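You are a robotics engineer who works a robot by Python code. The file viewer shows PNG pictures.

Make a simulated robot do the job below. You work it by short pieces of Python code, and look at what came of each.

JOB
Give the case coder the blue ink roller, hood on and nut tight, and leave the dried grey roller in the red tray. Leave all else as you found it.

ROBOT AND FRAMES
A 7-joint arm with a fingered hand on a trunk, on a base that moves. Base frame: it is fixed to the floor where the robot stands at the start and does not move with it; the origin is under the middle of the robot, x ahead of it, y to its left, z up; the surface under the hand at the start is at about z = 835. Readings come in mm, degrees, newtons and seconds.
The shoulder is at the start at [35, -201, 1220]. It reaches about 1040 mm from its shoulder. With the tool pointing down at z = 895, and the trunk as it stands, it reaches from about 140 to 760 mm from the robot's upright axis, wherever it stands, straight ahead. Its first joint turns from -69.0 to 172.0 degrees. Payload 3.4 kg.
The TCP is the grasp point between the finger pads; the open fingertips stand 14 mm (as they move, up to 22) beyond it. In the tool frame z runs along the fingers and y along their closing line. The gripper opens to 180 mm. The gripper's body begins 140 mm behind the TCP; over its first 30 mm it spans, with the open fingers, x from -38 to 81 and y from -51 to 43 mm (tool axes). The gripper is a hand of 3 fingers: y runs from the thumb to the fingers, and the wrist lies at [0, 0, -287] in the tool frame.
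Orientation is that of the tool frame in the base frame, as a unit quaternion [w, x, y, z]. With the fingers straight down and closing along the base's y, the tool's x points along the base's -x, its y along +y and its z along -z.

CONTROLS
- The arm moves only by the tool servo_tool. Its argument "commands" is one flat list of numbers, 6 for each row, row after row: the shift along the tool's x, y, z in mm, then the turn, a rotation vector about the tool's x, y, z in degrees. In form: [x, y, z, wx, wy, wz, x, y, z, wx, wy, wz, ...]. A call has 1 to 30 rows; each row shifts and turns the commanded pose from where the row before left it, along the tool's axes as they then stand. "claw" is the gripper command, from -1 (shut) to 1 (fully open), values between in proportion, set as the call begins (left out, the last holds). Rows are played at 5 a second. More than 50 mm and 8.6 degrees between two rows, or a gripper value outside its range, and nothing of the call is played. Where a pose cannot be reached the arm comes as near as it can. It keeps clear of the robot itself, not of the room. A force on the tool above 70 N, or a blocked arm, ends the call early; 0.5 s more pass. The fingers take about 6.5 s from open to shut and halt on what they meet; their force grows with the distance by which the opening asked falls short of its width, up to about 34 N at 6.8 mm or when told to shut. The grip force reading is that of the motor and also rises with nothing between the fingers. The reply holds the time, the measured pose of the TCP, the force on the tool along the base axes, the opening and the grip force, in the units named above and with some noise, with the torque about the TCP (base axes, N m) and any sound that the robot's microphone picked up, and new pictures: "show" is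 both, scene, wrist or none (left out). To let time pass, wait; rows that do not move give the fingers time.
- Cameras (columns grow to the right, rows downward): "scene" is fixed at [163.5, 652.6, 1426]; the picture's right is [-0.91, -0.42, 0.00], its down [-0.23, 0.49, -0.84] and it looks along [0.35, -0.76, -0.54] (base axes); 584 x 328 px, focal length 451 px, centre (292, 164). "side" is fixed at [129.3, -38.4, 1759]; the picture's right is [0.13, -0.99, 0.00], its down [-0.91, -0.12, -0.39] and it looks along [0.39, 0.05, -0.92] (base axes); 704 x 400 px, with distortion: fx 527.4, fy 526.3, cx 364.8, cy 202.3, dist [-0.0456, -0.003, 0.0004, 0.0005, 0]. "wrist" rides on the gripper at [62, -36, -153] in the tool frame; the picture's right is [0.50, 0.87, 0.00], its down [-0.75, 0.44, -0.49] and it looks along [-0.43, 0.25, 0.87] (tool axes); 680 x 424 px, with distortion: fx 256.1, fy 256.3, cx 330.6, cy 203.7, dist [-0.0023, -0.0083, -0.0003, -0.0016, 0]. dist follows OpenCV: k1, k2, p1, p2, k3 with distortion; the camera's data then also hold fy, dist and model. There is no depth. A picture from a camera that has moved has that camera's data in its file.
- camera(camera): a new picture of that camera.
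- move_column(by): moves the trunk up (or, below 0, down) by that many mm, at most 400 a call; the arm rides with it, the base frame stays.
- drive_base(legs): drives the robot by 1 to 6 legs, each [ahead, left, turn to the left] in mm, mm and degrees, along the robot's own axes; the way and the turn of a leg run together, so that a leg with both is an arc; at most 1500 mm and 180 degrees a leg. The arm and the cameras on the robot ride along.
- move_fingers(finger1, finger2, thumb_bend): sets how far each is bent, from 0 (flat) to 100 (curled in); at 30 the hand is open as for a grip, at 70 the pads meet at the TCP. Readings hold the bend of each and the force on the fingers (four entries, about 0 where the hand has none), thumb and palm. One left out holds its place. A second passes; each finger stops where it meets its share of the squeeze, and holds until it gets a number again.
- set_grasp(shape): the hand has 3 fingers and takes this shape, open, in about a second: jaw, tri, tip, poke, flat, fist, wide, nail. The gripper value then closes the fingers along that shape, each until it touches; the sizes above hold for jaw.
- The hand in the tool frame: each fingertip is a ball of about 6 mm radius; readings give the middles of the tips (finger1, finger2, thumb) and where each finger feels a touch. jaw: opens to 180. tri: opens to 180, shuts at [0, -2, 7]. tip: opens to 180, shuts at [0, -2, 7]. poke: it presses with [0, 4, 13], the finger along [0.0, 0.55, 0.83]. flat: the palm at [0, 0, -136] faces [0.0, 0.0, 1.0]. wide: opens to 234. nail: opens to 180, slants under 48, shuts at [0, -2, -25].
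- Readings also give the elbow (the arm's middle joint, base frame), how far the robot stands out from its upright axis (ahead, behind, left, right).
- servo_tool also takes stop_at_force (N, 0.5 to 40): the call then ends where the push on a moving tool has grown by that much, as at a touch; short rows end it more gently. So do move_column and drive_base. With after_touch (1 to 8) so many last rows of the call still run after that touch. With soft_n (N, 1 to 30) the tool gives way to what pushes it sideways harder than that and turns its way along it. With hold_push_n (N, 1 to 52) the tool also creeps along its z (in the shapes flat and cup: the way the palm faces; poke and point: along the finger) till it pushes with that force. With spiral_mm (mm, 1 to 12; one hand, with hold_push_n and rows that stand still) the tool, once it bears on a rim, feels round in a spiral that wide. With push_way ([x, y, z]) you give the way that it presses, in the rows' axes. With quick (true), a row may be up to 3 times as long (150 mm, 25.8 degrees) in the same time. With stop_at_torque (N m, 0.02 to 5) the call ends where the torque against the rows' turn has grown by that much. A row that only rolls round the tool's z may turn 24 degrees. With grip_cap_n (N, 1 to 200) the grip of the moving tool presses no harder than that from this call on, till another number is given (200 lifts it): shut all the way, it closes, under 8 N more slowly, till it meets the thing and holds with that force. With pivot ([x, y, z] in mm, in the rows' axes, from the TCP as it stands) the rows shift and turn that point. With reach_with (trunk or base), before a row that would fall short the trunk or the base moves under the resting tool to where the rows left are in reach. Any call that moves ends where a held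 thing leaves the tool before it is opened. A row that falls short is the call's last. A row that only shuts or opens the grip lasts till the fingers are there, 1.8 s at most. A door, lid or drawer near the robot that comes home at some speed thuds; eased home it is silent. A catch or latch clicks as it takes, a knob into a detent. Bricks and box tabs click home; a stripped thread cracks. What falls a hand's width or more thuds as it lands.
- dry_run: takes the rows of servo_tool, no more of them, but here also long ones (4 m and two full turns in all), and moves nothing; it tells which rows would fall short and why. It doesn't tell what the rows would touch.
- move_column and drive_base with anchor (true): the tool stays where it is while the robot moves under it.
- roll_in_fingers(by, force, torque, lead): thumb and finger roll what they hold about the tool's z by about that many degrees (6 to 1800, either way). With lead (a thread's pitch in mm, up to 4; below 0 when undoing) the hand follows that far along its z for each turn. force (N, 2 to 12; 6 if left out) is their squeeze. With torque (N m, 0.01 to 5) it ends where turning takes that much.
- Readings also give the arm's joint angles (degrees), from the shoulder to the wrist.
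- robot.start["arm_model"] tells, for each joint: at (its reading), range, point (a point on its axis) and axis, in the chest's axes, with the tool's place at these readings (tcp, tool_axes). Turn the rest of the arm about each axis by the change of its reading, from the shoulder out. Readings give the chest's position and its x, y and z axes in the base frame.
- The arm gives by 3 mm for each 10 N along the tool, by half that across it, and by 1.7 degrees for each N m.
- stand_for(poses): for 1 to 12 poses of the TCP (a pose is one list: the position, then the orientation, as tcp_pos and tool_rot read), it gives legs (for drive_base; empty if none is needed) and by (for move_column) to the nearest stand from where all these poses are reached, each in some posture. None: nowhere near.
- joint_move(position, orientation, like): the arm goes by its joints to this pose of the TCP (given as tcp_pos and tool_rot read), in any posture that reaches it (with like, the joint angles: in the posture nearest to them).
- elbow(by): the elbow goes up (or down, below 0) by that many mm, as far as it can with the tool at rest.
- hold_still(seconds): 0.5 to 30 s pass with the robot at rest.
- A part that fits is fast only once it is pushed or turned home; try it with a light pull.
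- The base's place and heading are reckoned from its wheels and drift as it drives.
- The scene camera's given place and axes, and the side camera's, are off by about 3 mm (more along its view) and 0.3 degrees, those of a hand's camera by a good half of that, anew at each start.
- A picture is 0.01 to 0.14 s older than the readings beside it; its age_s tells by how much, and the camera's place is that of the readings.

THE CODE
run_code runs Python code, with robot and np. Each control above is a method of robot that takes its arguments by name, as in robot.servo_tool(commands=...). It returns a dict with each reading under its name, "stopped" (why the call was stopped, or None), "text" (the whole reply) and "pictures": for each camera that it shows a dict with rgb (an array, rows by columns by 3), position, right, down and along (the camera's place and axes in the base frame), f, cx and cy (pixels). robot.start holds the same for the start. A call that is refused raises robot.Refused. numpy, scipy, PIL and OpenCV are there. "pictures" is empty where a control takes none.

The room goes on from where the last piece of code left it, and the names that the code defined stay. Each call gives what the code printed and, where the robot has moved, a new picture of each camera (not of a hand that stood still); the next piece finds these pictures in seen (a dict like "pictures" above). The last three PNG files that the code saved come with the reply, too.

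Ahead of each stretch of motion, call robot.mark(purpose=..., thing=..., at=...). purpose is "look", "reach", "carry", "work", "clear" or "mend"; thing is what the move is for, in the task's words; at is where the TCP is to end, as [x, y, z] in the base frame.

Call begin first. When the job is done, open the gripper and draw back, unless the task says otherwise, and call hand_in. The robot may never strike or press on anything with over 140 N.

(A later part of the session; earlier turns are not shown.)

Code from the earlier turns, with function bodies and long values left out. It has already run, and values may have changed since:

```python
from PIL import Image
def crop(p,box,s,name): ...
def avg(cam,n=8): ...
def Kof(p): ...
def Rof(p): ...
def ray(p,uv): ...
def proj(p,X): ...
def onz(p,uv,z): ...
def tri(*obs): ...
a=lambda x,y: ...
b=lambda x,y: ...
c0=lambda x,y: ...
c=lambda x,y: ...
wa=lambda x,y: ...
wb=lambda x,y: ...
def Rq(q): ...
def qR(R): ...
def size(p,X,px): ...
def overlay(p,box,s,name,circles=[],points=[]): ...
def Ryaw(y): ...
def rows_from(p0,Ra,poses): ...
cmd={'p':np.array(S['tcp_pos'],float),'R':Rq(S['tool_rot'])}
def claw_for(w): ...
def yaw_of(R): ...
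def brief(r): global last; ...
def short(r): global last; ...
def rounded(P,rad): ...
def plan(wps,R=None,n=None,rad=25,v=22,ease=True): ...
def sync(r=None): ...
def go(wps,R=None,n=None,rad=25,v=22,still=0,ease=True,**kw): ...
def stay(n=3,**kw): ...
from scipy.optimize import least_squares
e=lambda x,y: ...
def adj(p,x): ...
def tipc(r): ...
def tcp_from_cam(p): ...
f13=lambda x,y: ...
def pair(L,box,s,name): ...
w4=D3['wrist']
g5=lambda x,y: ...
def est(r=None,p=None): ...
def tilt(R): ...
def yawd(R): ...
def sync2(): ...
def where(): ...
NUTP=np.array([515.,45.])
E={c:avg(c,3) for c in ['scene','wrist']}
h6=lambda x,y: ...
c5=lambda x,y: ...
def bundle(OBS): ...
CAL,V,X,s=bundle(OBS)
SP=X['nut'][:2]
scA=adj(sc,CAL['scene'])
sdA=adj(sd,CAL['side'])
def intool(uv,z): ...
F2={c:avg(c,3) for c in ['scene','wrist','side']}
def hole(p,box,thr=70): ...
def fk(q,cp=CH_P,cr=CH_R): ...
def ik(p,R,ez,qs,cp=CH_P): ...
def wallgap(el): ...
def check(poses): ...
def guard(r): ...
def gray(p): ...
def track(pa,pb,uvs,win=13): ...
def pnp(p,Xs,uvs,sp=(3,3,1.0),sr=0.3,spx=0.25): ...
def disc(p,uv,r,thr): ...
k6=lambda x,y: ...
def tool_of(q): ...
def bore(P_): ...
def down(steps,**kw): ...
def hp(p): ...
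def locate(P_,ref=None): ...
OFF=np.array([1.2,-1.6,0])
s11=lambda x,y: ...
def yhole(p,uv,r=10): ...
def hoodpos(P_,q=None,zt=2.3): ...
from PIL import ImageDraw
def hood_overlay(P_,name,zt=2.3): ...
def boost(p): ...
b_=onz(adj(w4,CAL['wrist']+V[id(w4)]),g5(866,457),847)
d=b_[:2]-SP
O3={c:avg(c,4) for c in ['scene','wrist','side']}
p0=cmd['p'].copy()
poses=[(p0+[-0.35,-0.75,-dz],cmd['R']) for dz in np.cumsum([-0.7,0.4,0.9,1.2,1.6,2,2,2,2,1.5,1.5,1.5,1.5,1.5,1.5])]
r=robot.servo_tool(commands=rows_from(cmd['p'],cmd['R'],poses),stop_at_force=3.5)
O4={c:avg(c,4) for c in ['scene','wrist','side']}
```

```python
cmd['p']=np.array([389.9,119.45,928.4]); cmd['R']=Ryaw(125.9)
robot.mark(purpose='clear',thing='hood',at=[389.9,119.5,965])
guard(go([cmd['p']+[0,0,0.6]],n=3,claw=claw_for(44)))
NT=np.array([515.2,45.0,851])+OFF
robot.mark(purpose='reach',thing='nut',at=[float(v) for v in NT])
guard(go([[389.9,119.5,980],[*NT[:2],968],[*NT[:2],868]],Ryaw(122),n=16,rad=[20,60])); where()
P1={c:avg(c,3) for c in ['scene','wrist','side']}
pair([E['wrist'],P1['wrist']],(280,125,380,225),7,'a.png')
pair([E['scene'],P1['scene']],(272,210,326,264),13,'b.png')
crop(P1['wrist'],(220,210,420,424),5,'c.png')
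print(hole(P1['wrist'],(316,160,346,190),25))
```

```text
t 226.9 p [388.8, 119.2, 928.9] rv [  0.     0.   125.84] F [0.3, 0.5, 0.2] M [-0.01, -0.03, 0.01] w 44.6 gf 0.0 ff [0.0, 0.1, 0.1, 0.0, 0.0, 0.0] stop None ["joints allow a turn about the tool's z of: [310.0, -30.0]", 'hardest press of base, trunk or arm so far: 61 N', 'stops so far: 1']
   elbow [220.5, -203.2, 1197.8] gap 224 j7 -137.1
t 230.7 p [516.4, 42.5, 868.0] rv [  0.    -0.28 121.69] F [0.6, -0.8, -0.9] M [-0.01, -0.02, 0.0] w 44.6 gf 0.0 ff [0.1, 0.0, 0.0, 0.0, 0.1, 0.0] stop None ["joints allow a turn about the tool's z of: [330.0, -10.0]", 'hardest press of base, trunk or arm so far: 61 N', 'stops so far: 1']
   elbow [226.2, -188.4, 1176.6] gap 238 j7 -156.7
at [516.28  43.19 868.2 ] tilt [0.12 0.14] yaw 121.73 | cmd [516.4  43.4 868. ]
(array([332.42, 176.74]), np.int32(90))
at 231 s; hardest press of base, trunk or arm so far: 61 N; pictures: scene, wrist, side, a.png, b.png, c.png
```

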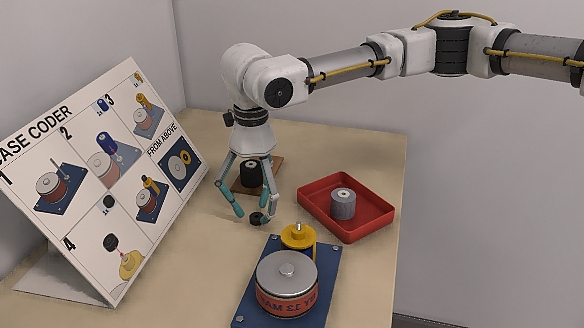

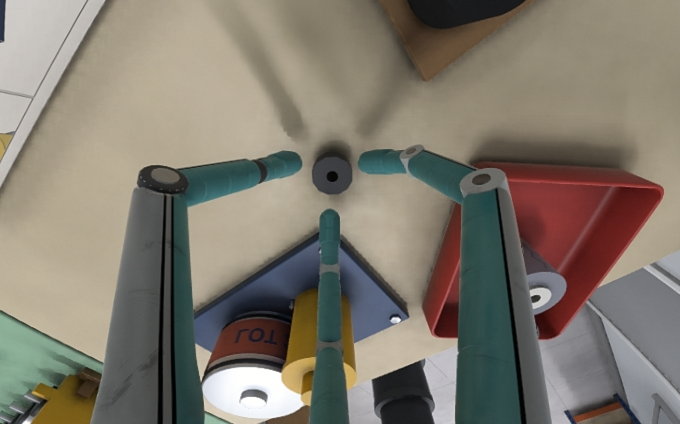

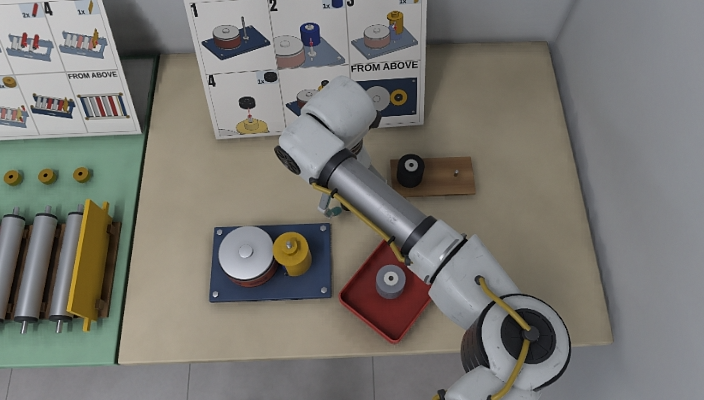

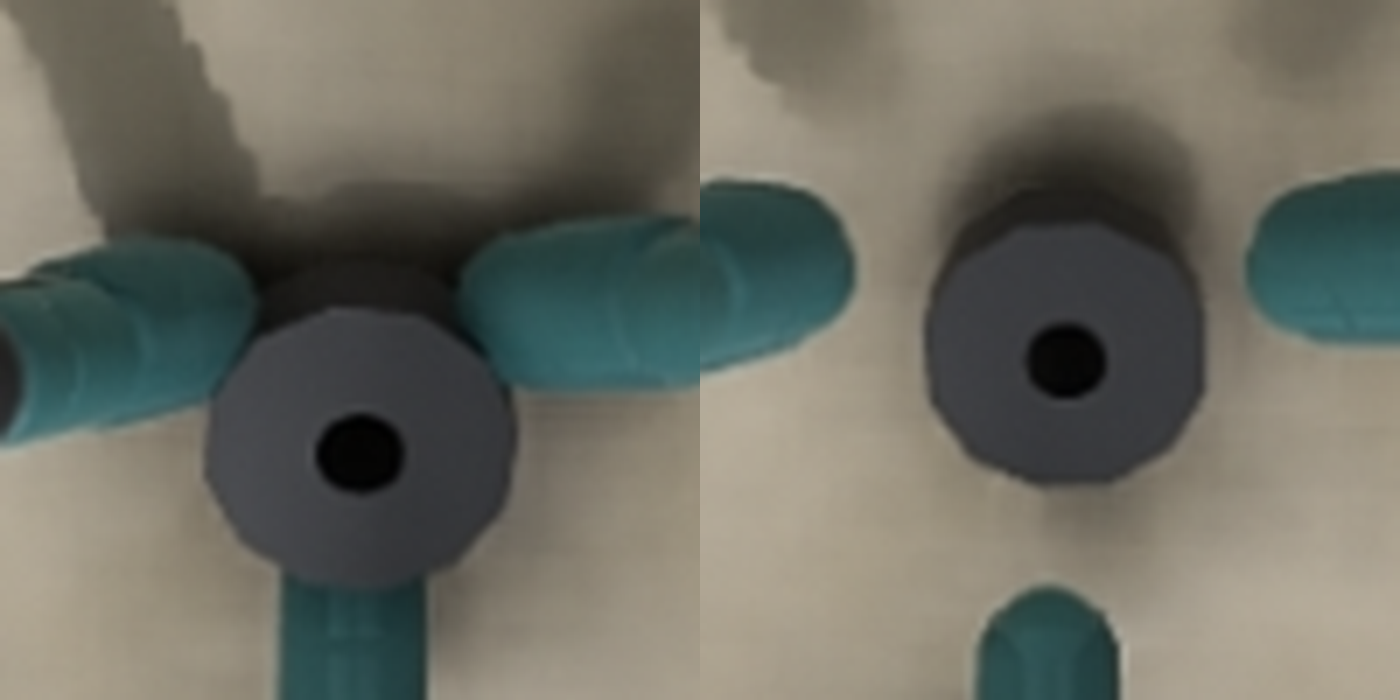

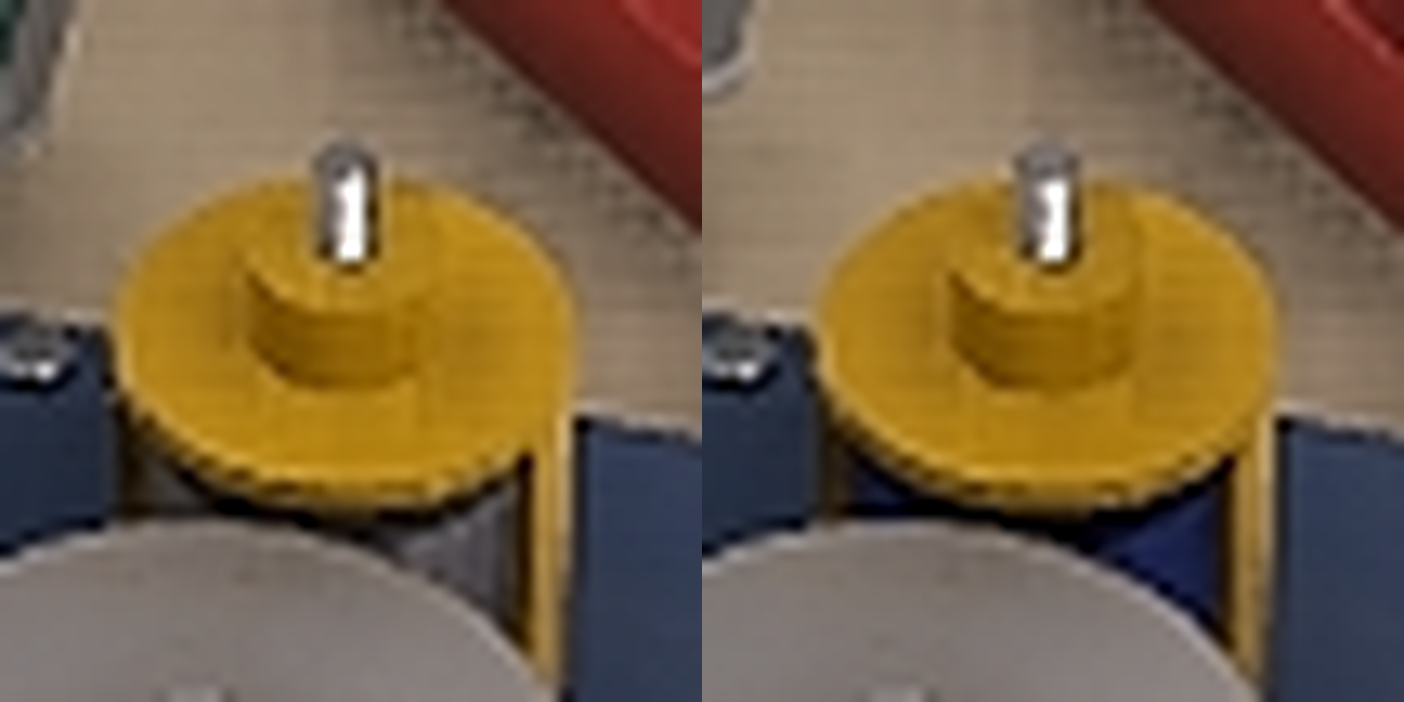

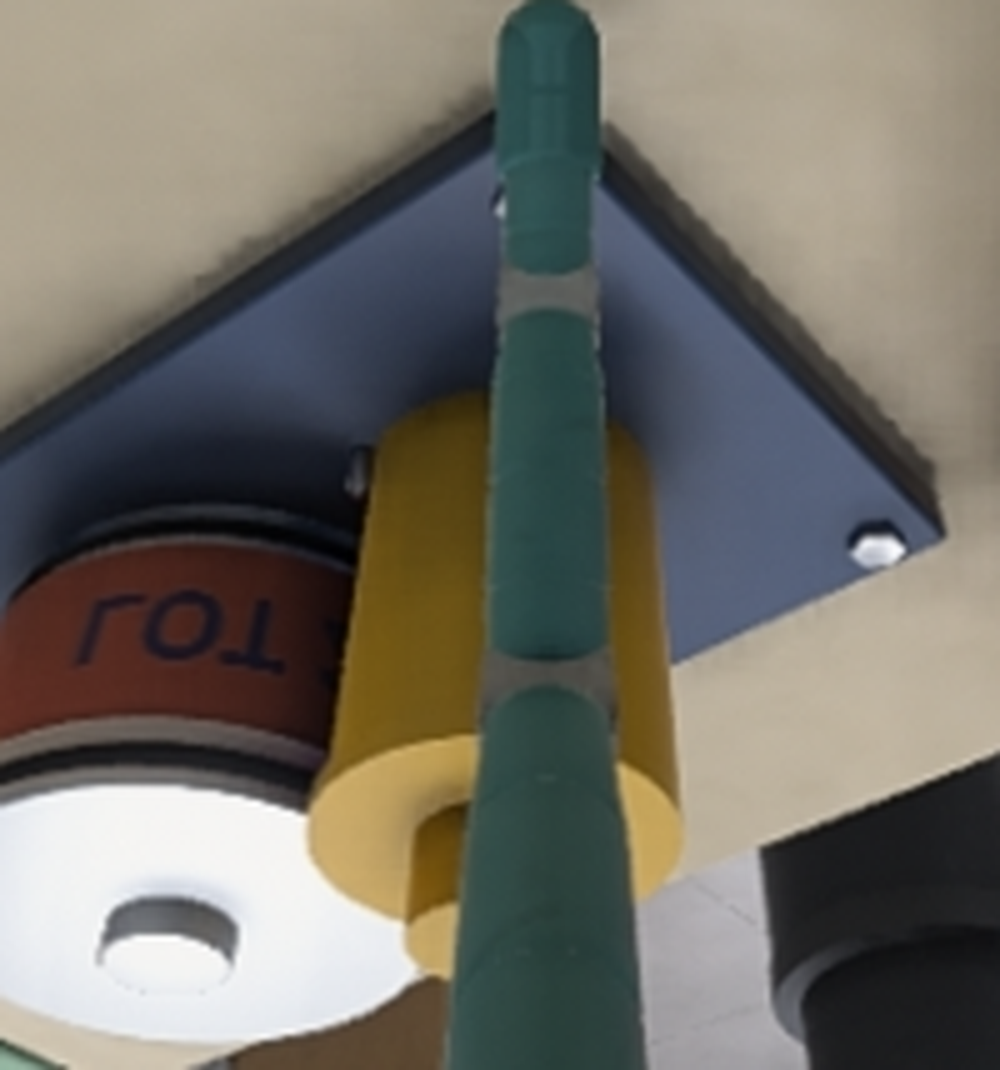

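```python
d1=intool((332.42,176.74),868.1-851.3); print(d1)
tgt=cmd['p']+cmd['R']@np.r_[d1[:2],0]*0.85; tgt[2]=852.2
guard(go([tgt],n=4,claw=claw_for(37),stop_at_force=4))
r=stay(4,claw=-1,grip_cap_n=12); tipc(r); where()
P2={c:avg(c,3) for c in ['scene','wrist']}
pair([E['wrist'],P2['wrist']],(280,125,380,225),7,'a.png')
u=proj(scA,[*NUTP,845])[0].astype(int); pair([E['scene'],P2['scene']],(u[0]-28,u[1]-30,u[0]+28,u[1]+22),12,'b.png')
print(hole(P2['wrist'],(316,172,346,202),25))
```

```text
[ 0.14  1.93 16.8 ]
t 232.0 p [516.3, 43.0, 860.7] rv [  0.    -0.14 121.85] F [-0.3, 0.1, -0.4] M [-0.01, -0.04, -0.01] w 38.2 gf 0.1 ff [0.0, 0.1, 0.0, 0.0, 0.1, 0.0] stop stopped in row 4: the force on the tool changed by as much as was asked; the commanded pose now lies on the row's line, as far along as the tool got ["joints allow a turn about the tool's z of: [340.0, -10.0]", 'hardest press of base, trunk or arm so far: 61 N', 'stops so far: 1', "stopped in row 4: the force on the tool changed by as much as was asked; the commanded pose now lies on the row's line, as far along as the tool got"]
   elbow [227.2, -187.2, 1168.6] gap 239 j7 -156.9
t 233.9 p [516.7, 42.7, 864.5] rv [ -0.14  -0.14 121.69] F [-0.2, -1.4, 3.1] M [-0.07, -0.02, 0.0] w 18.7 gf 5.6 ff [4.6, 3.5, 0.1, 0.1, 3.5, 0.1] stop None ['mean force: [-0.33, -0.38, 1.98]', 'touch: [[12.9, 3.4, 13.9], [-8.8, 6.5, 9.1], [0.0, -10.0, 8.1]]', "joints allow a turn about the tool's z of: [340.0, -10.0]", 'hardest press of base, trunk or arm so far: 61 N', 'stops so far: 1']
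tips [[11.1, 6.2, 7.0], [-12.8, 7.6, 7.1], [0.1, -13.6, 6.0]] centre tool [-1.25  0.1   6.7 ] r 13.77 world [515.97  43.71 857.8 ]
at [516.61  42.63 863.98] tilt [ 0.12 -0.02] yaw 121.73 | cmd [515.08  42.43 852.2 ]
(array([335.44, 177.87]), np.int32(52))
at 234 s; hardest press of base, trunk or arm so far: 61 N; pictures: scene, wrist, side, a.png, b.png
```

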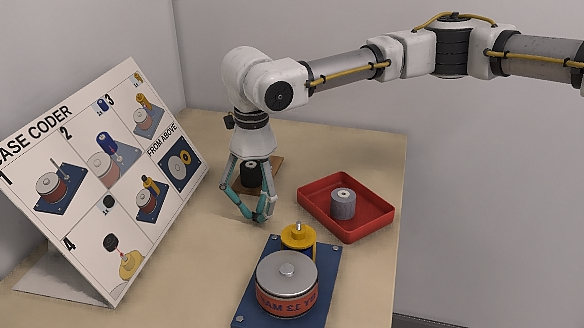

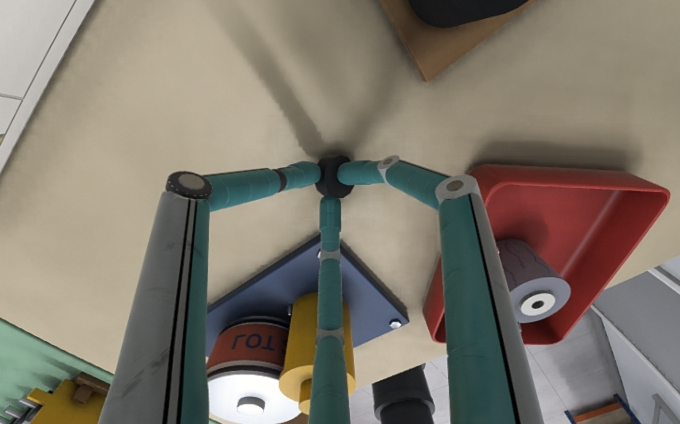

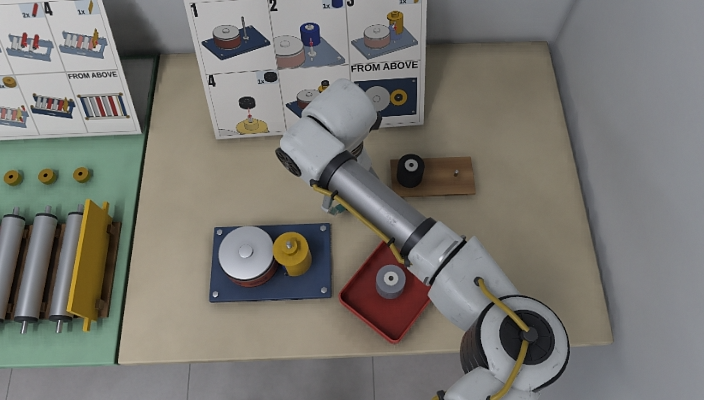

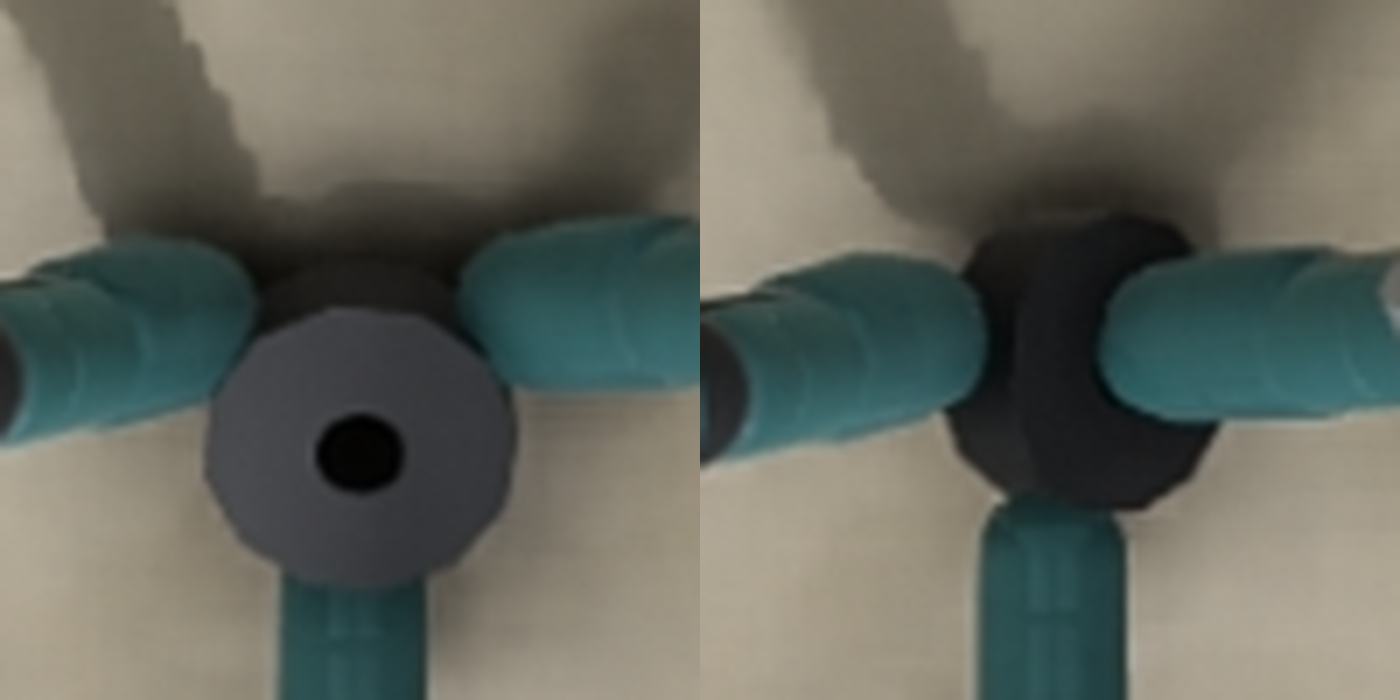

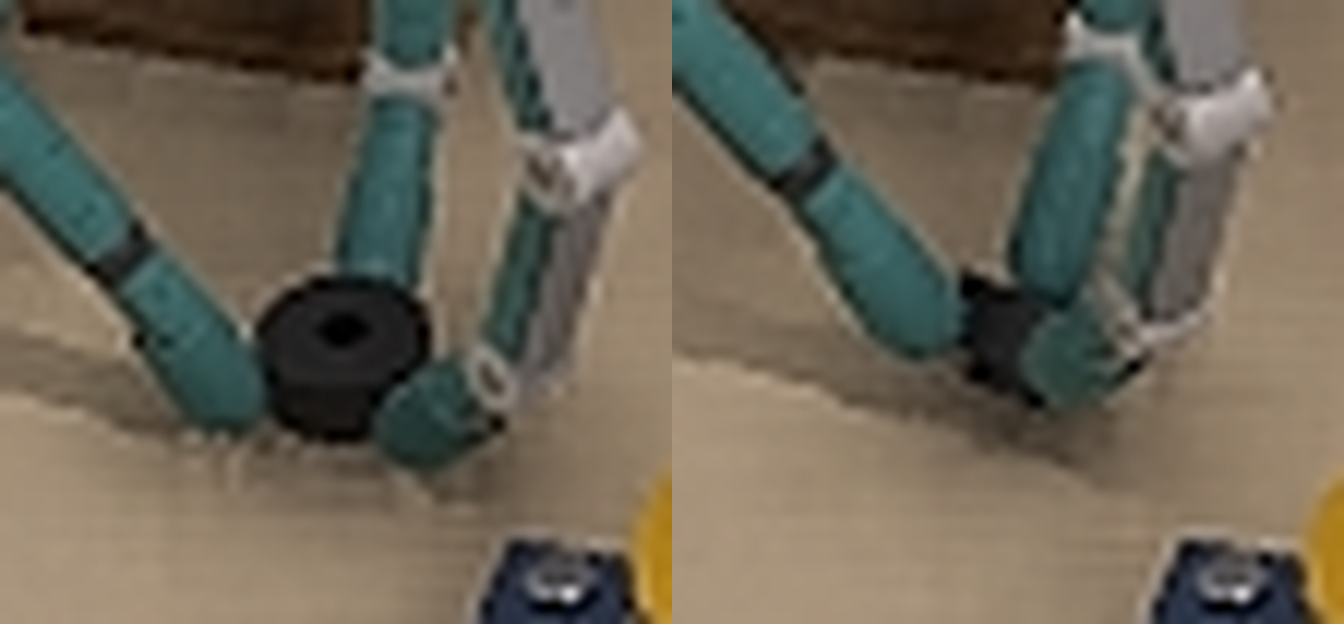

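```python
robot.mark(purpose='mend',thing='nut',at=[515,42.4,852])
r=stay(4,claw=claw_for(48)); tipc(r); sync2()
P3={c:avg(c,3) for c in ['scene','wrist']}
pair([P1['wrist'],P3['wrist']],(280,125,380,225),7,'a.png')
pair([P1['scene'],P3['scene']],(u[0]-28,u[1]-30,u[0]+28,u[1]+22),12,'b.png')
print(hole(P3['wrist'],(316,162,356,202),25))
```

```text
t 235.9 p [516.6, 42.8, 861.9] rv [  0.    -0.14 121.85] F [-1.1, -0.9, 0.0] M [0.01, -0.02, 0.0] w 49.0 gf 0.1 ff [0.1, 0.1, 0.0, 0.0, 0.0, 0.1] stop None ['mean force: [-0.15, -0.17, 0.78]', "joints allow a turn about the tool's z of: [340.0, -10.0]", 'hardest press of base, trunk or arm so far: 61 N', 'stops so far: 1']
tips [[26.1, 15.2, 7.2], [-25.7, 15.7, 7.2], [-0.5, -29.8, 6.6]] centre tool [0.05 0.23 7.  ] r 30.04 world [516.44  42.64 854.9 ]
sync [516.4   42.64 861.91] tilt [0.06 0.04] yaw 121.8
(array([339.83, 178.68]), np.int32(99))
at 236 s; hardest press of base, trunk or arm so far: 61 N; pictures: scene, wrist, side, a.png, b.png
```

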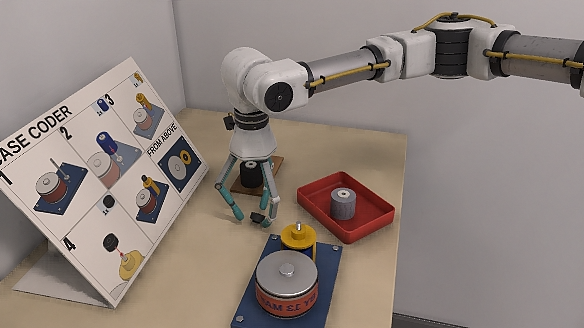

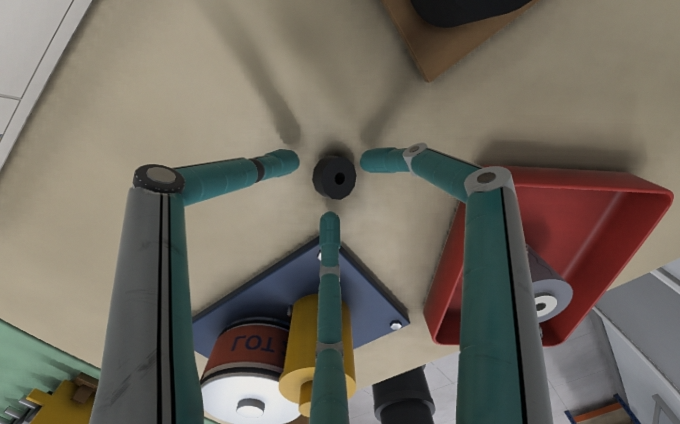

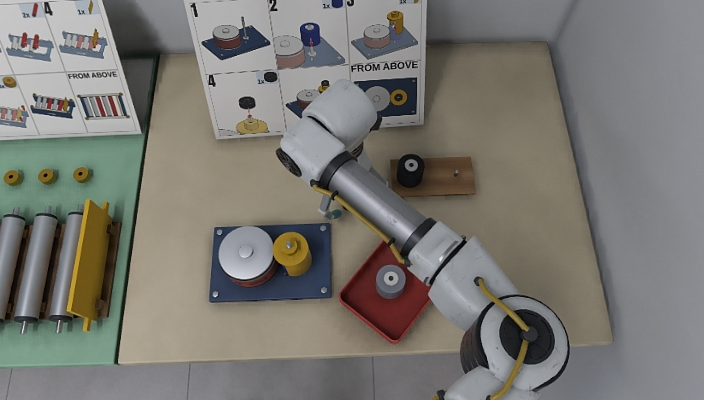

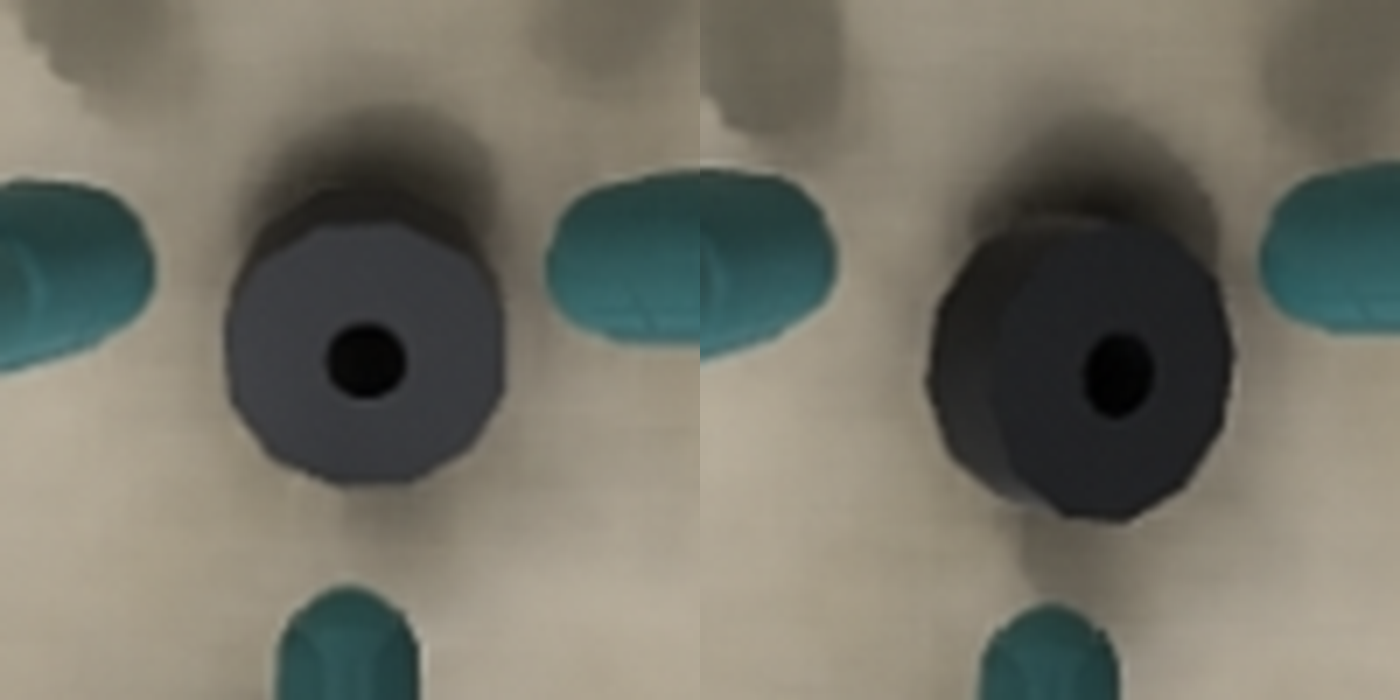

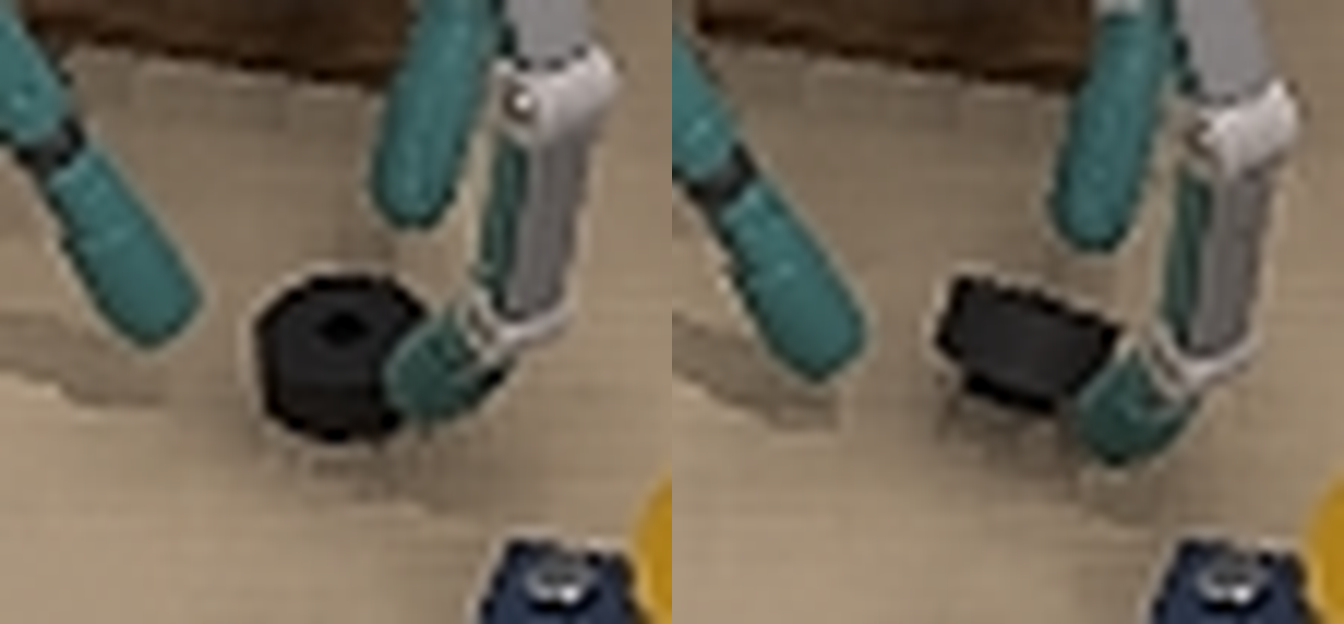

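```python
qn=adj(P3['wrist'],CAL['wrist']); qn['position']=qn['position']-OFF
a7=lambda x,y:(280+(x-700)/7,125+y/7)
rim=[a7(1165,222),a7(1213,270),a7(1237,352),a7(1225,435),a7(1185,497),a7(1122,522),a7(1058,510),a7(1008,460),a7(992,385),a7(1005,305),a7(1045,245)]
def nframe(t,h):
    t,h=np.radians([t,h]); n=np.array([np.sin(t)*np.cos(h),np.sin(t)*np.sin(h),np.cos(t)]); e1=np.array([np.cos(t)*np.cos(h),np.cos(t)*np.sin(h),-np.sin(t)]); return n,e1,np.cross(n,e1)
sp12=lambda x,y:(u[0]-28+(x-672)/12,u[1]-30+y/12)
def f(x):
    c_=x[:3]; n,e1,e2=nframe(*x[3:5]); r_=[]
    for uv in rim:
        o,v=ray(qn,uv); P_=o+v*((c_-o)@n)/(v@n); r_.append((np.linalg.norm(P_-c_)-14.4)/0.3)
    r_+=list((proj(qn,c_)[0]-[339.83,178.68])/0.3)
    r_+=list((proj(scA,c_)[0]-sp12(1040,300))/1.0)
    return r_
s_=least_squares(f,[515,38,853,40,275]); print(s_.x,s_.cost)
c_=s_.x[:3]; n,e1,e2=nframe(*s_.x[3:5]); tt=np.linspace(0,2*np.pi,40)
def ring(d,r): return c_-n*d+r*(np.outer(np.cos(tt),e1)+np.outer(np.sin(tt),e2))
def dots(p,box,s,name,Ps):
    im=Image.fromarray(boost(p)['rgb']).crop(box); im=im.resize((im.width*s,im.height*s),Image.LANCZOS); d=ImageDraw.Draw(im)
    for P_,col in zip(Ps,[(0,255,0),(255,0,0),(0,200,255)]):
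        for w_ in (proj(p,P_)-box[:2])*s: d.ellipse([w_[0]-1.5,w_[1]-1.5,w_[0]+1.5,w_[1]+1.5],fill=col)
    im.save(name)
Ps=[ring(0,14.4),ring(11,14.4),ring(16,9)]; print([ (p[:,2].min(),p[:,2].max()) for p in Ps], Ps[2][np.argmin(Ps[2][:,2])])
dots(qn,(300,140,370,210),13,'a.png',Ps); dots(adj(P3['scene'],CAL['scene']),(u[0]-16,u[1]-16,u[0]+20,u[1]+14),28,'b.png',Ps)
```

```text
[514.77  36.   858.22  37.34 269.62] 7.965520189761154
[(np.float64(849.4843389213779), np.float64(866.9257666733431)), (np.float64(840.7391642669196), np.float64(858.1805920188848)), (np.float64(840.0396634279818), np.float64(850.9405557729601))] [514.78  38.55 840.04]
at 236 s; hardest press of base, trunk or arm so far: 61 N; pictures: a.png, b.png
```

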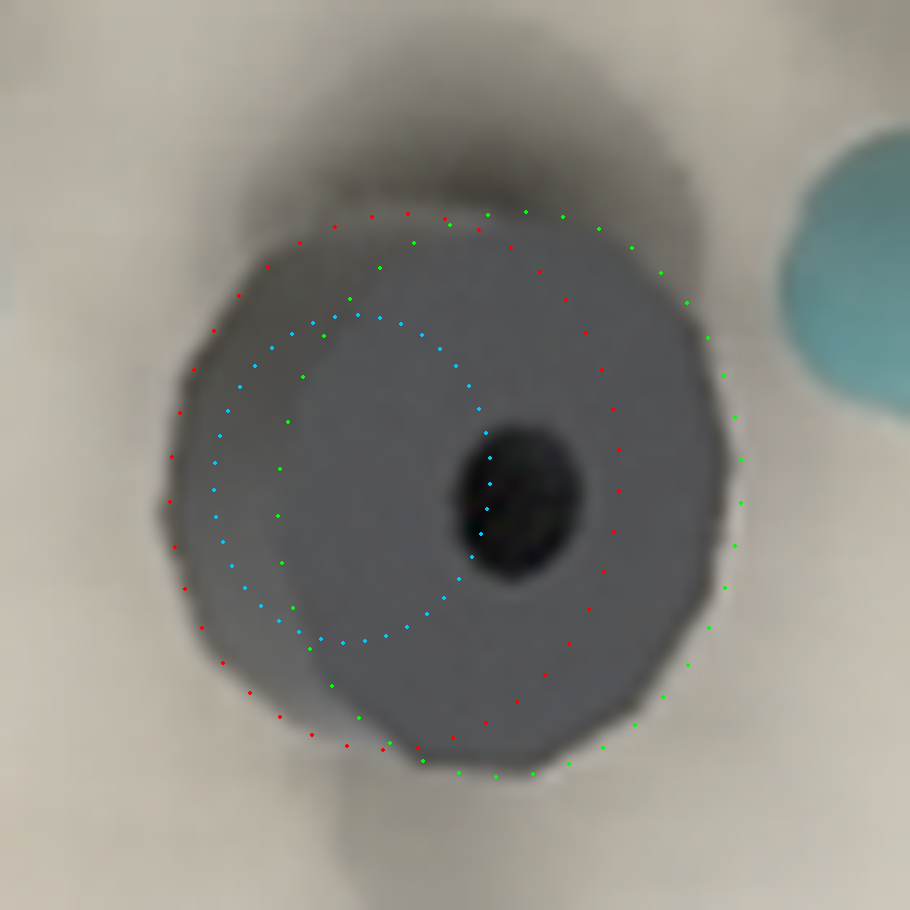

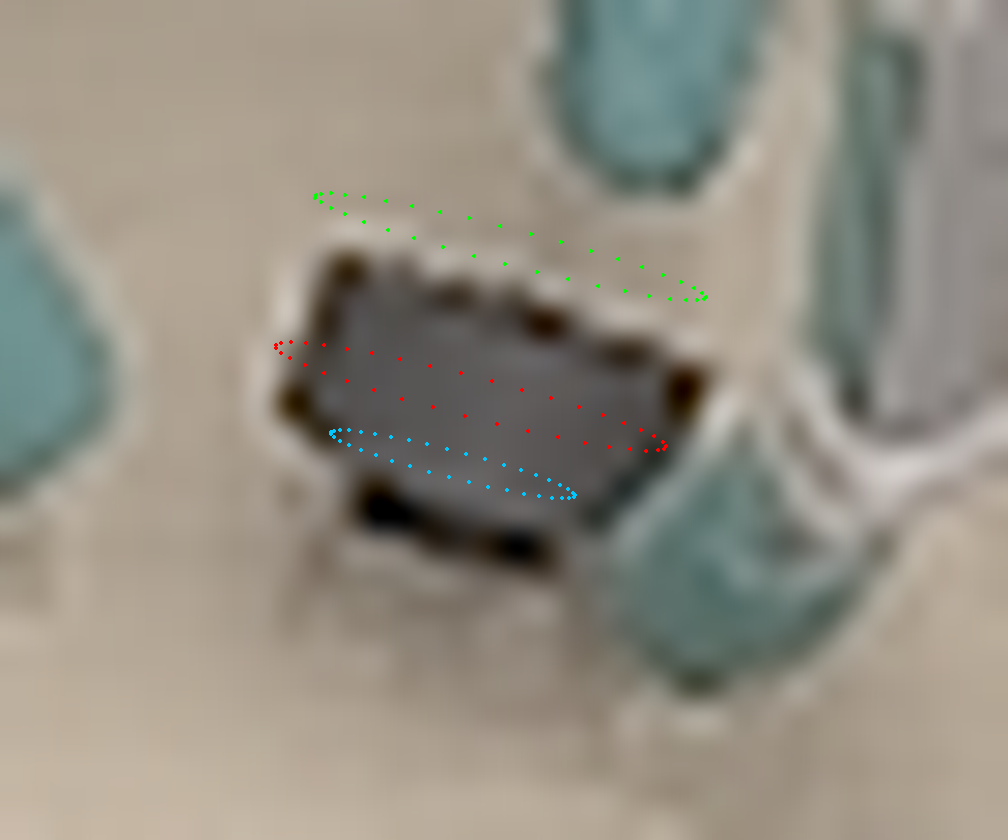

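```python
r=guard(go([[513.2,55,867],[513.0,69.2,867]],n=8,rad=5,stop_at_force=3,still=1)); where()
P4={c:avg(c,3) for c in ['scene','wrist']}
pair([P3['wrist'],P4['wrist']],(295,125,395,225),7,'a.png')
pair([P3['scene'],P4['scene']],(u[0]-28,u[1]-30,u[0]+28,u[1]+22),12,'b.png')
```

```text
t 237.9 p [512.2, 68.2, 865.7] rv [  0.    -0.14 121.69] F [1.3, -0.1, -0.5] M [-0.03, -0.02, -0.02] w 49.0 gf 0.0 ff [0.0, 0.0, 0.0, 0.0, 0.1, 0.0] stop None ["joints allow a turn about the tool's z of: [340.0, -10.0]", 'hardest press of base, trunk or arm so far: 61 N', 'stops so far: 1']
   elbow [233.4, -172.6, 1171.5] gap 252 j7 -154.3
at [512.8   68.42 866.07] tilt [0.1  0.12] yaw 121.71 | cmd [513.   69.2 867. ]
at 238 s; hardest press of base, trunk or arm so far: 61 N; pictures: scene, wrist, side, a.png, b.png
```

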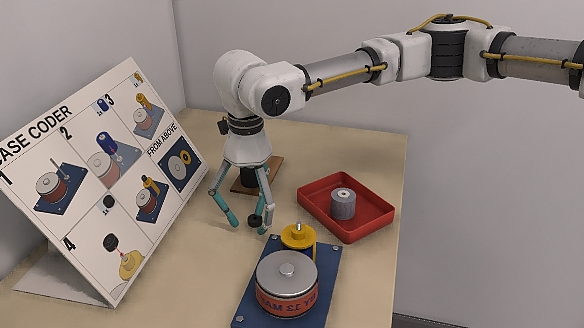

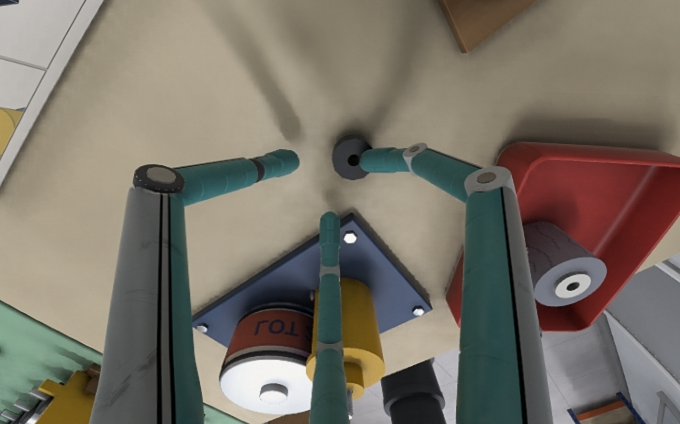

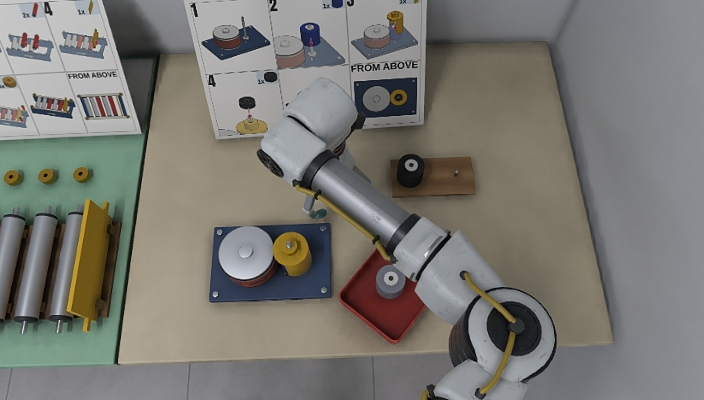

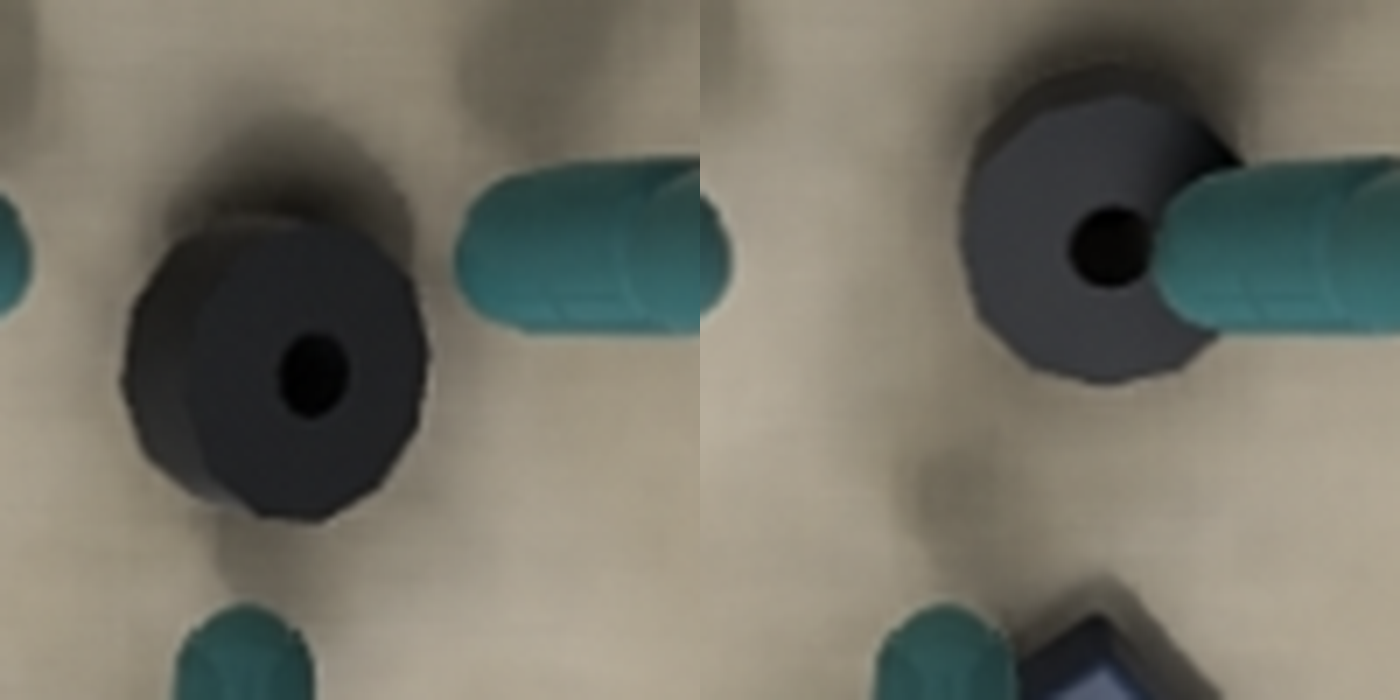

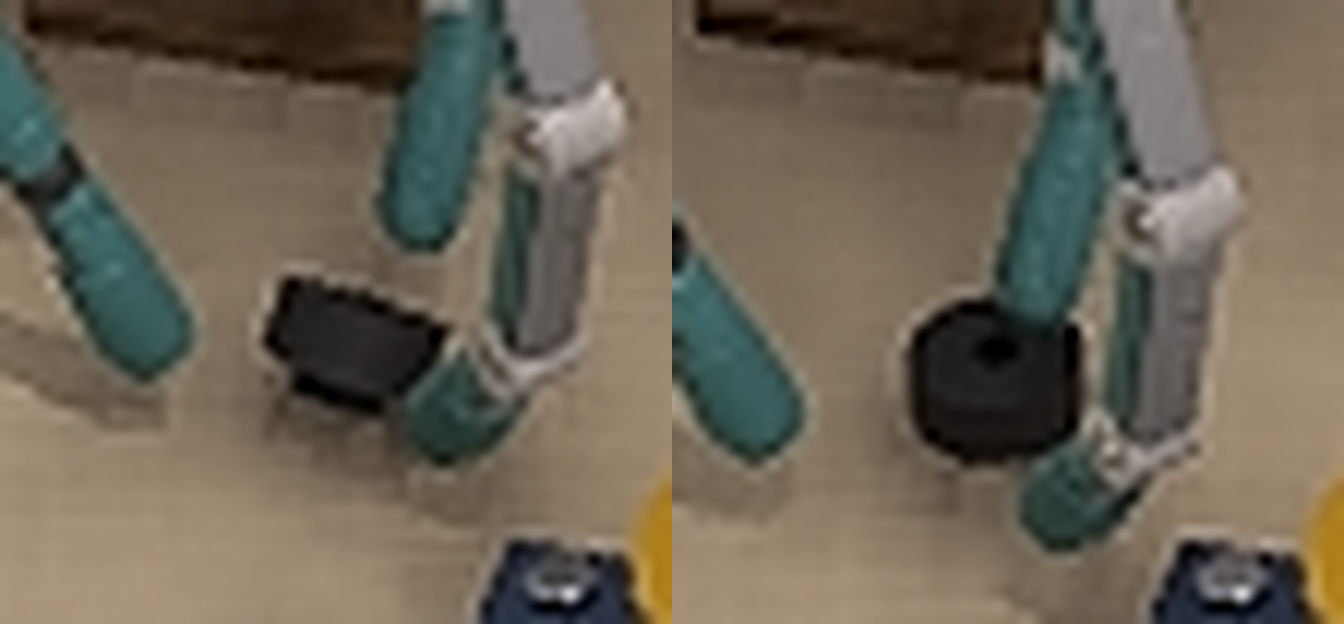

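```python
d1=intool((353.7,160.3),866.1-851.1); print(d1)
tgt=cmd['p']+cmd['R']@np.r_[d1[:2],0]+[-0.2,-0.6,0]
robot.mark(purpose='reach',thing='nut',at=[float(tgt[0]),float(tgt[1]),852.5])
p=cmd['p']
r=guard(go([[p[0],p[1]-2,871],[*tgt[:2],870],[*tgt[:2],853.0]],n=7,rad=[3,6],still=1)); p_,_=where()
P5={c:avg(c,3) for c in ['scene','wrist']}
h_=hole(P5['wrist'],(316,172,346,202),25); print(h_,intool(h_[0],p_[2]-851.1))
pair([E['wrist'],P5['wrist']],(280,125,380,225),7,'a.png')
pair([E['scene'],P5['scene']],(u[0]-28,u[1]-30,u[0]+28,u[1]+22),12,'b.png')
```

```text
[18.75  8.03 15.  ]
t 239.9 p [516.1, 47.9, 853.1] rv [  0.    -0.14 121.85] F [0.2, 0.1, 0.6] M [-0.02, 0.03, -0.01] w 49.0 gf 0.0 ff [0.0, 0.1, 0.1, 0.0, 0.1, 0.0] stop None ["joints allow a turn about the tool's z of: [340.0, -10.0]", 'hardest press of base, trunk or arm so far: 61 N', 'stops so far: 1']
   elbow [227.7, -184.9, 1160.1] gap 241 j7 -156.7
at [516.13  48.48 853.19] tilt [0.06 0.1 ] yaw 121.81 | cmd [515.85  48.43 853.  ]
(array([329.29, 185.79]), np.int32(105)) [-1.09  0.1   2.09]
at 240 s; hardest press of base, trunk or arm so far: 61 N; pictures: scene, wrist, side, a.png, b.png
```

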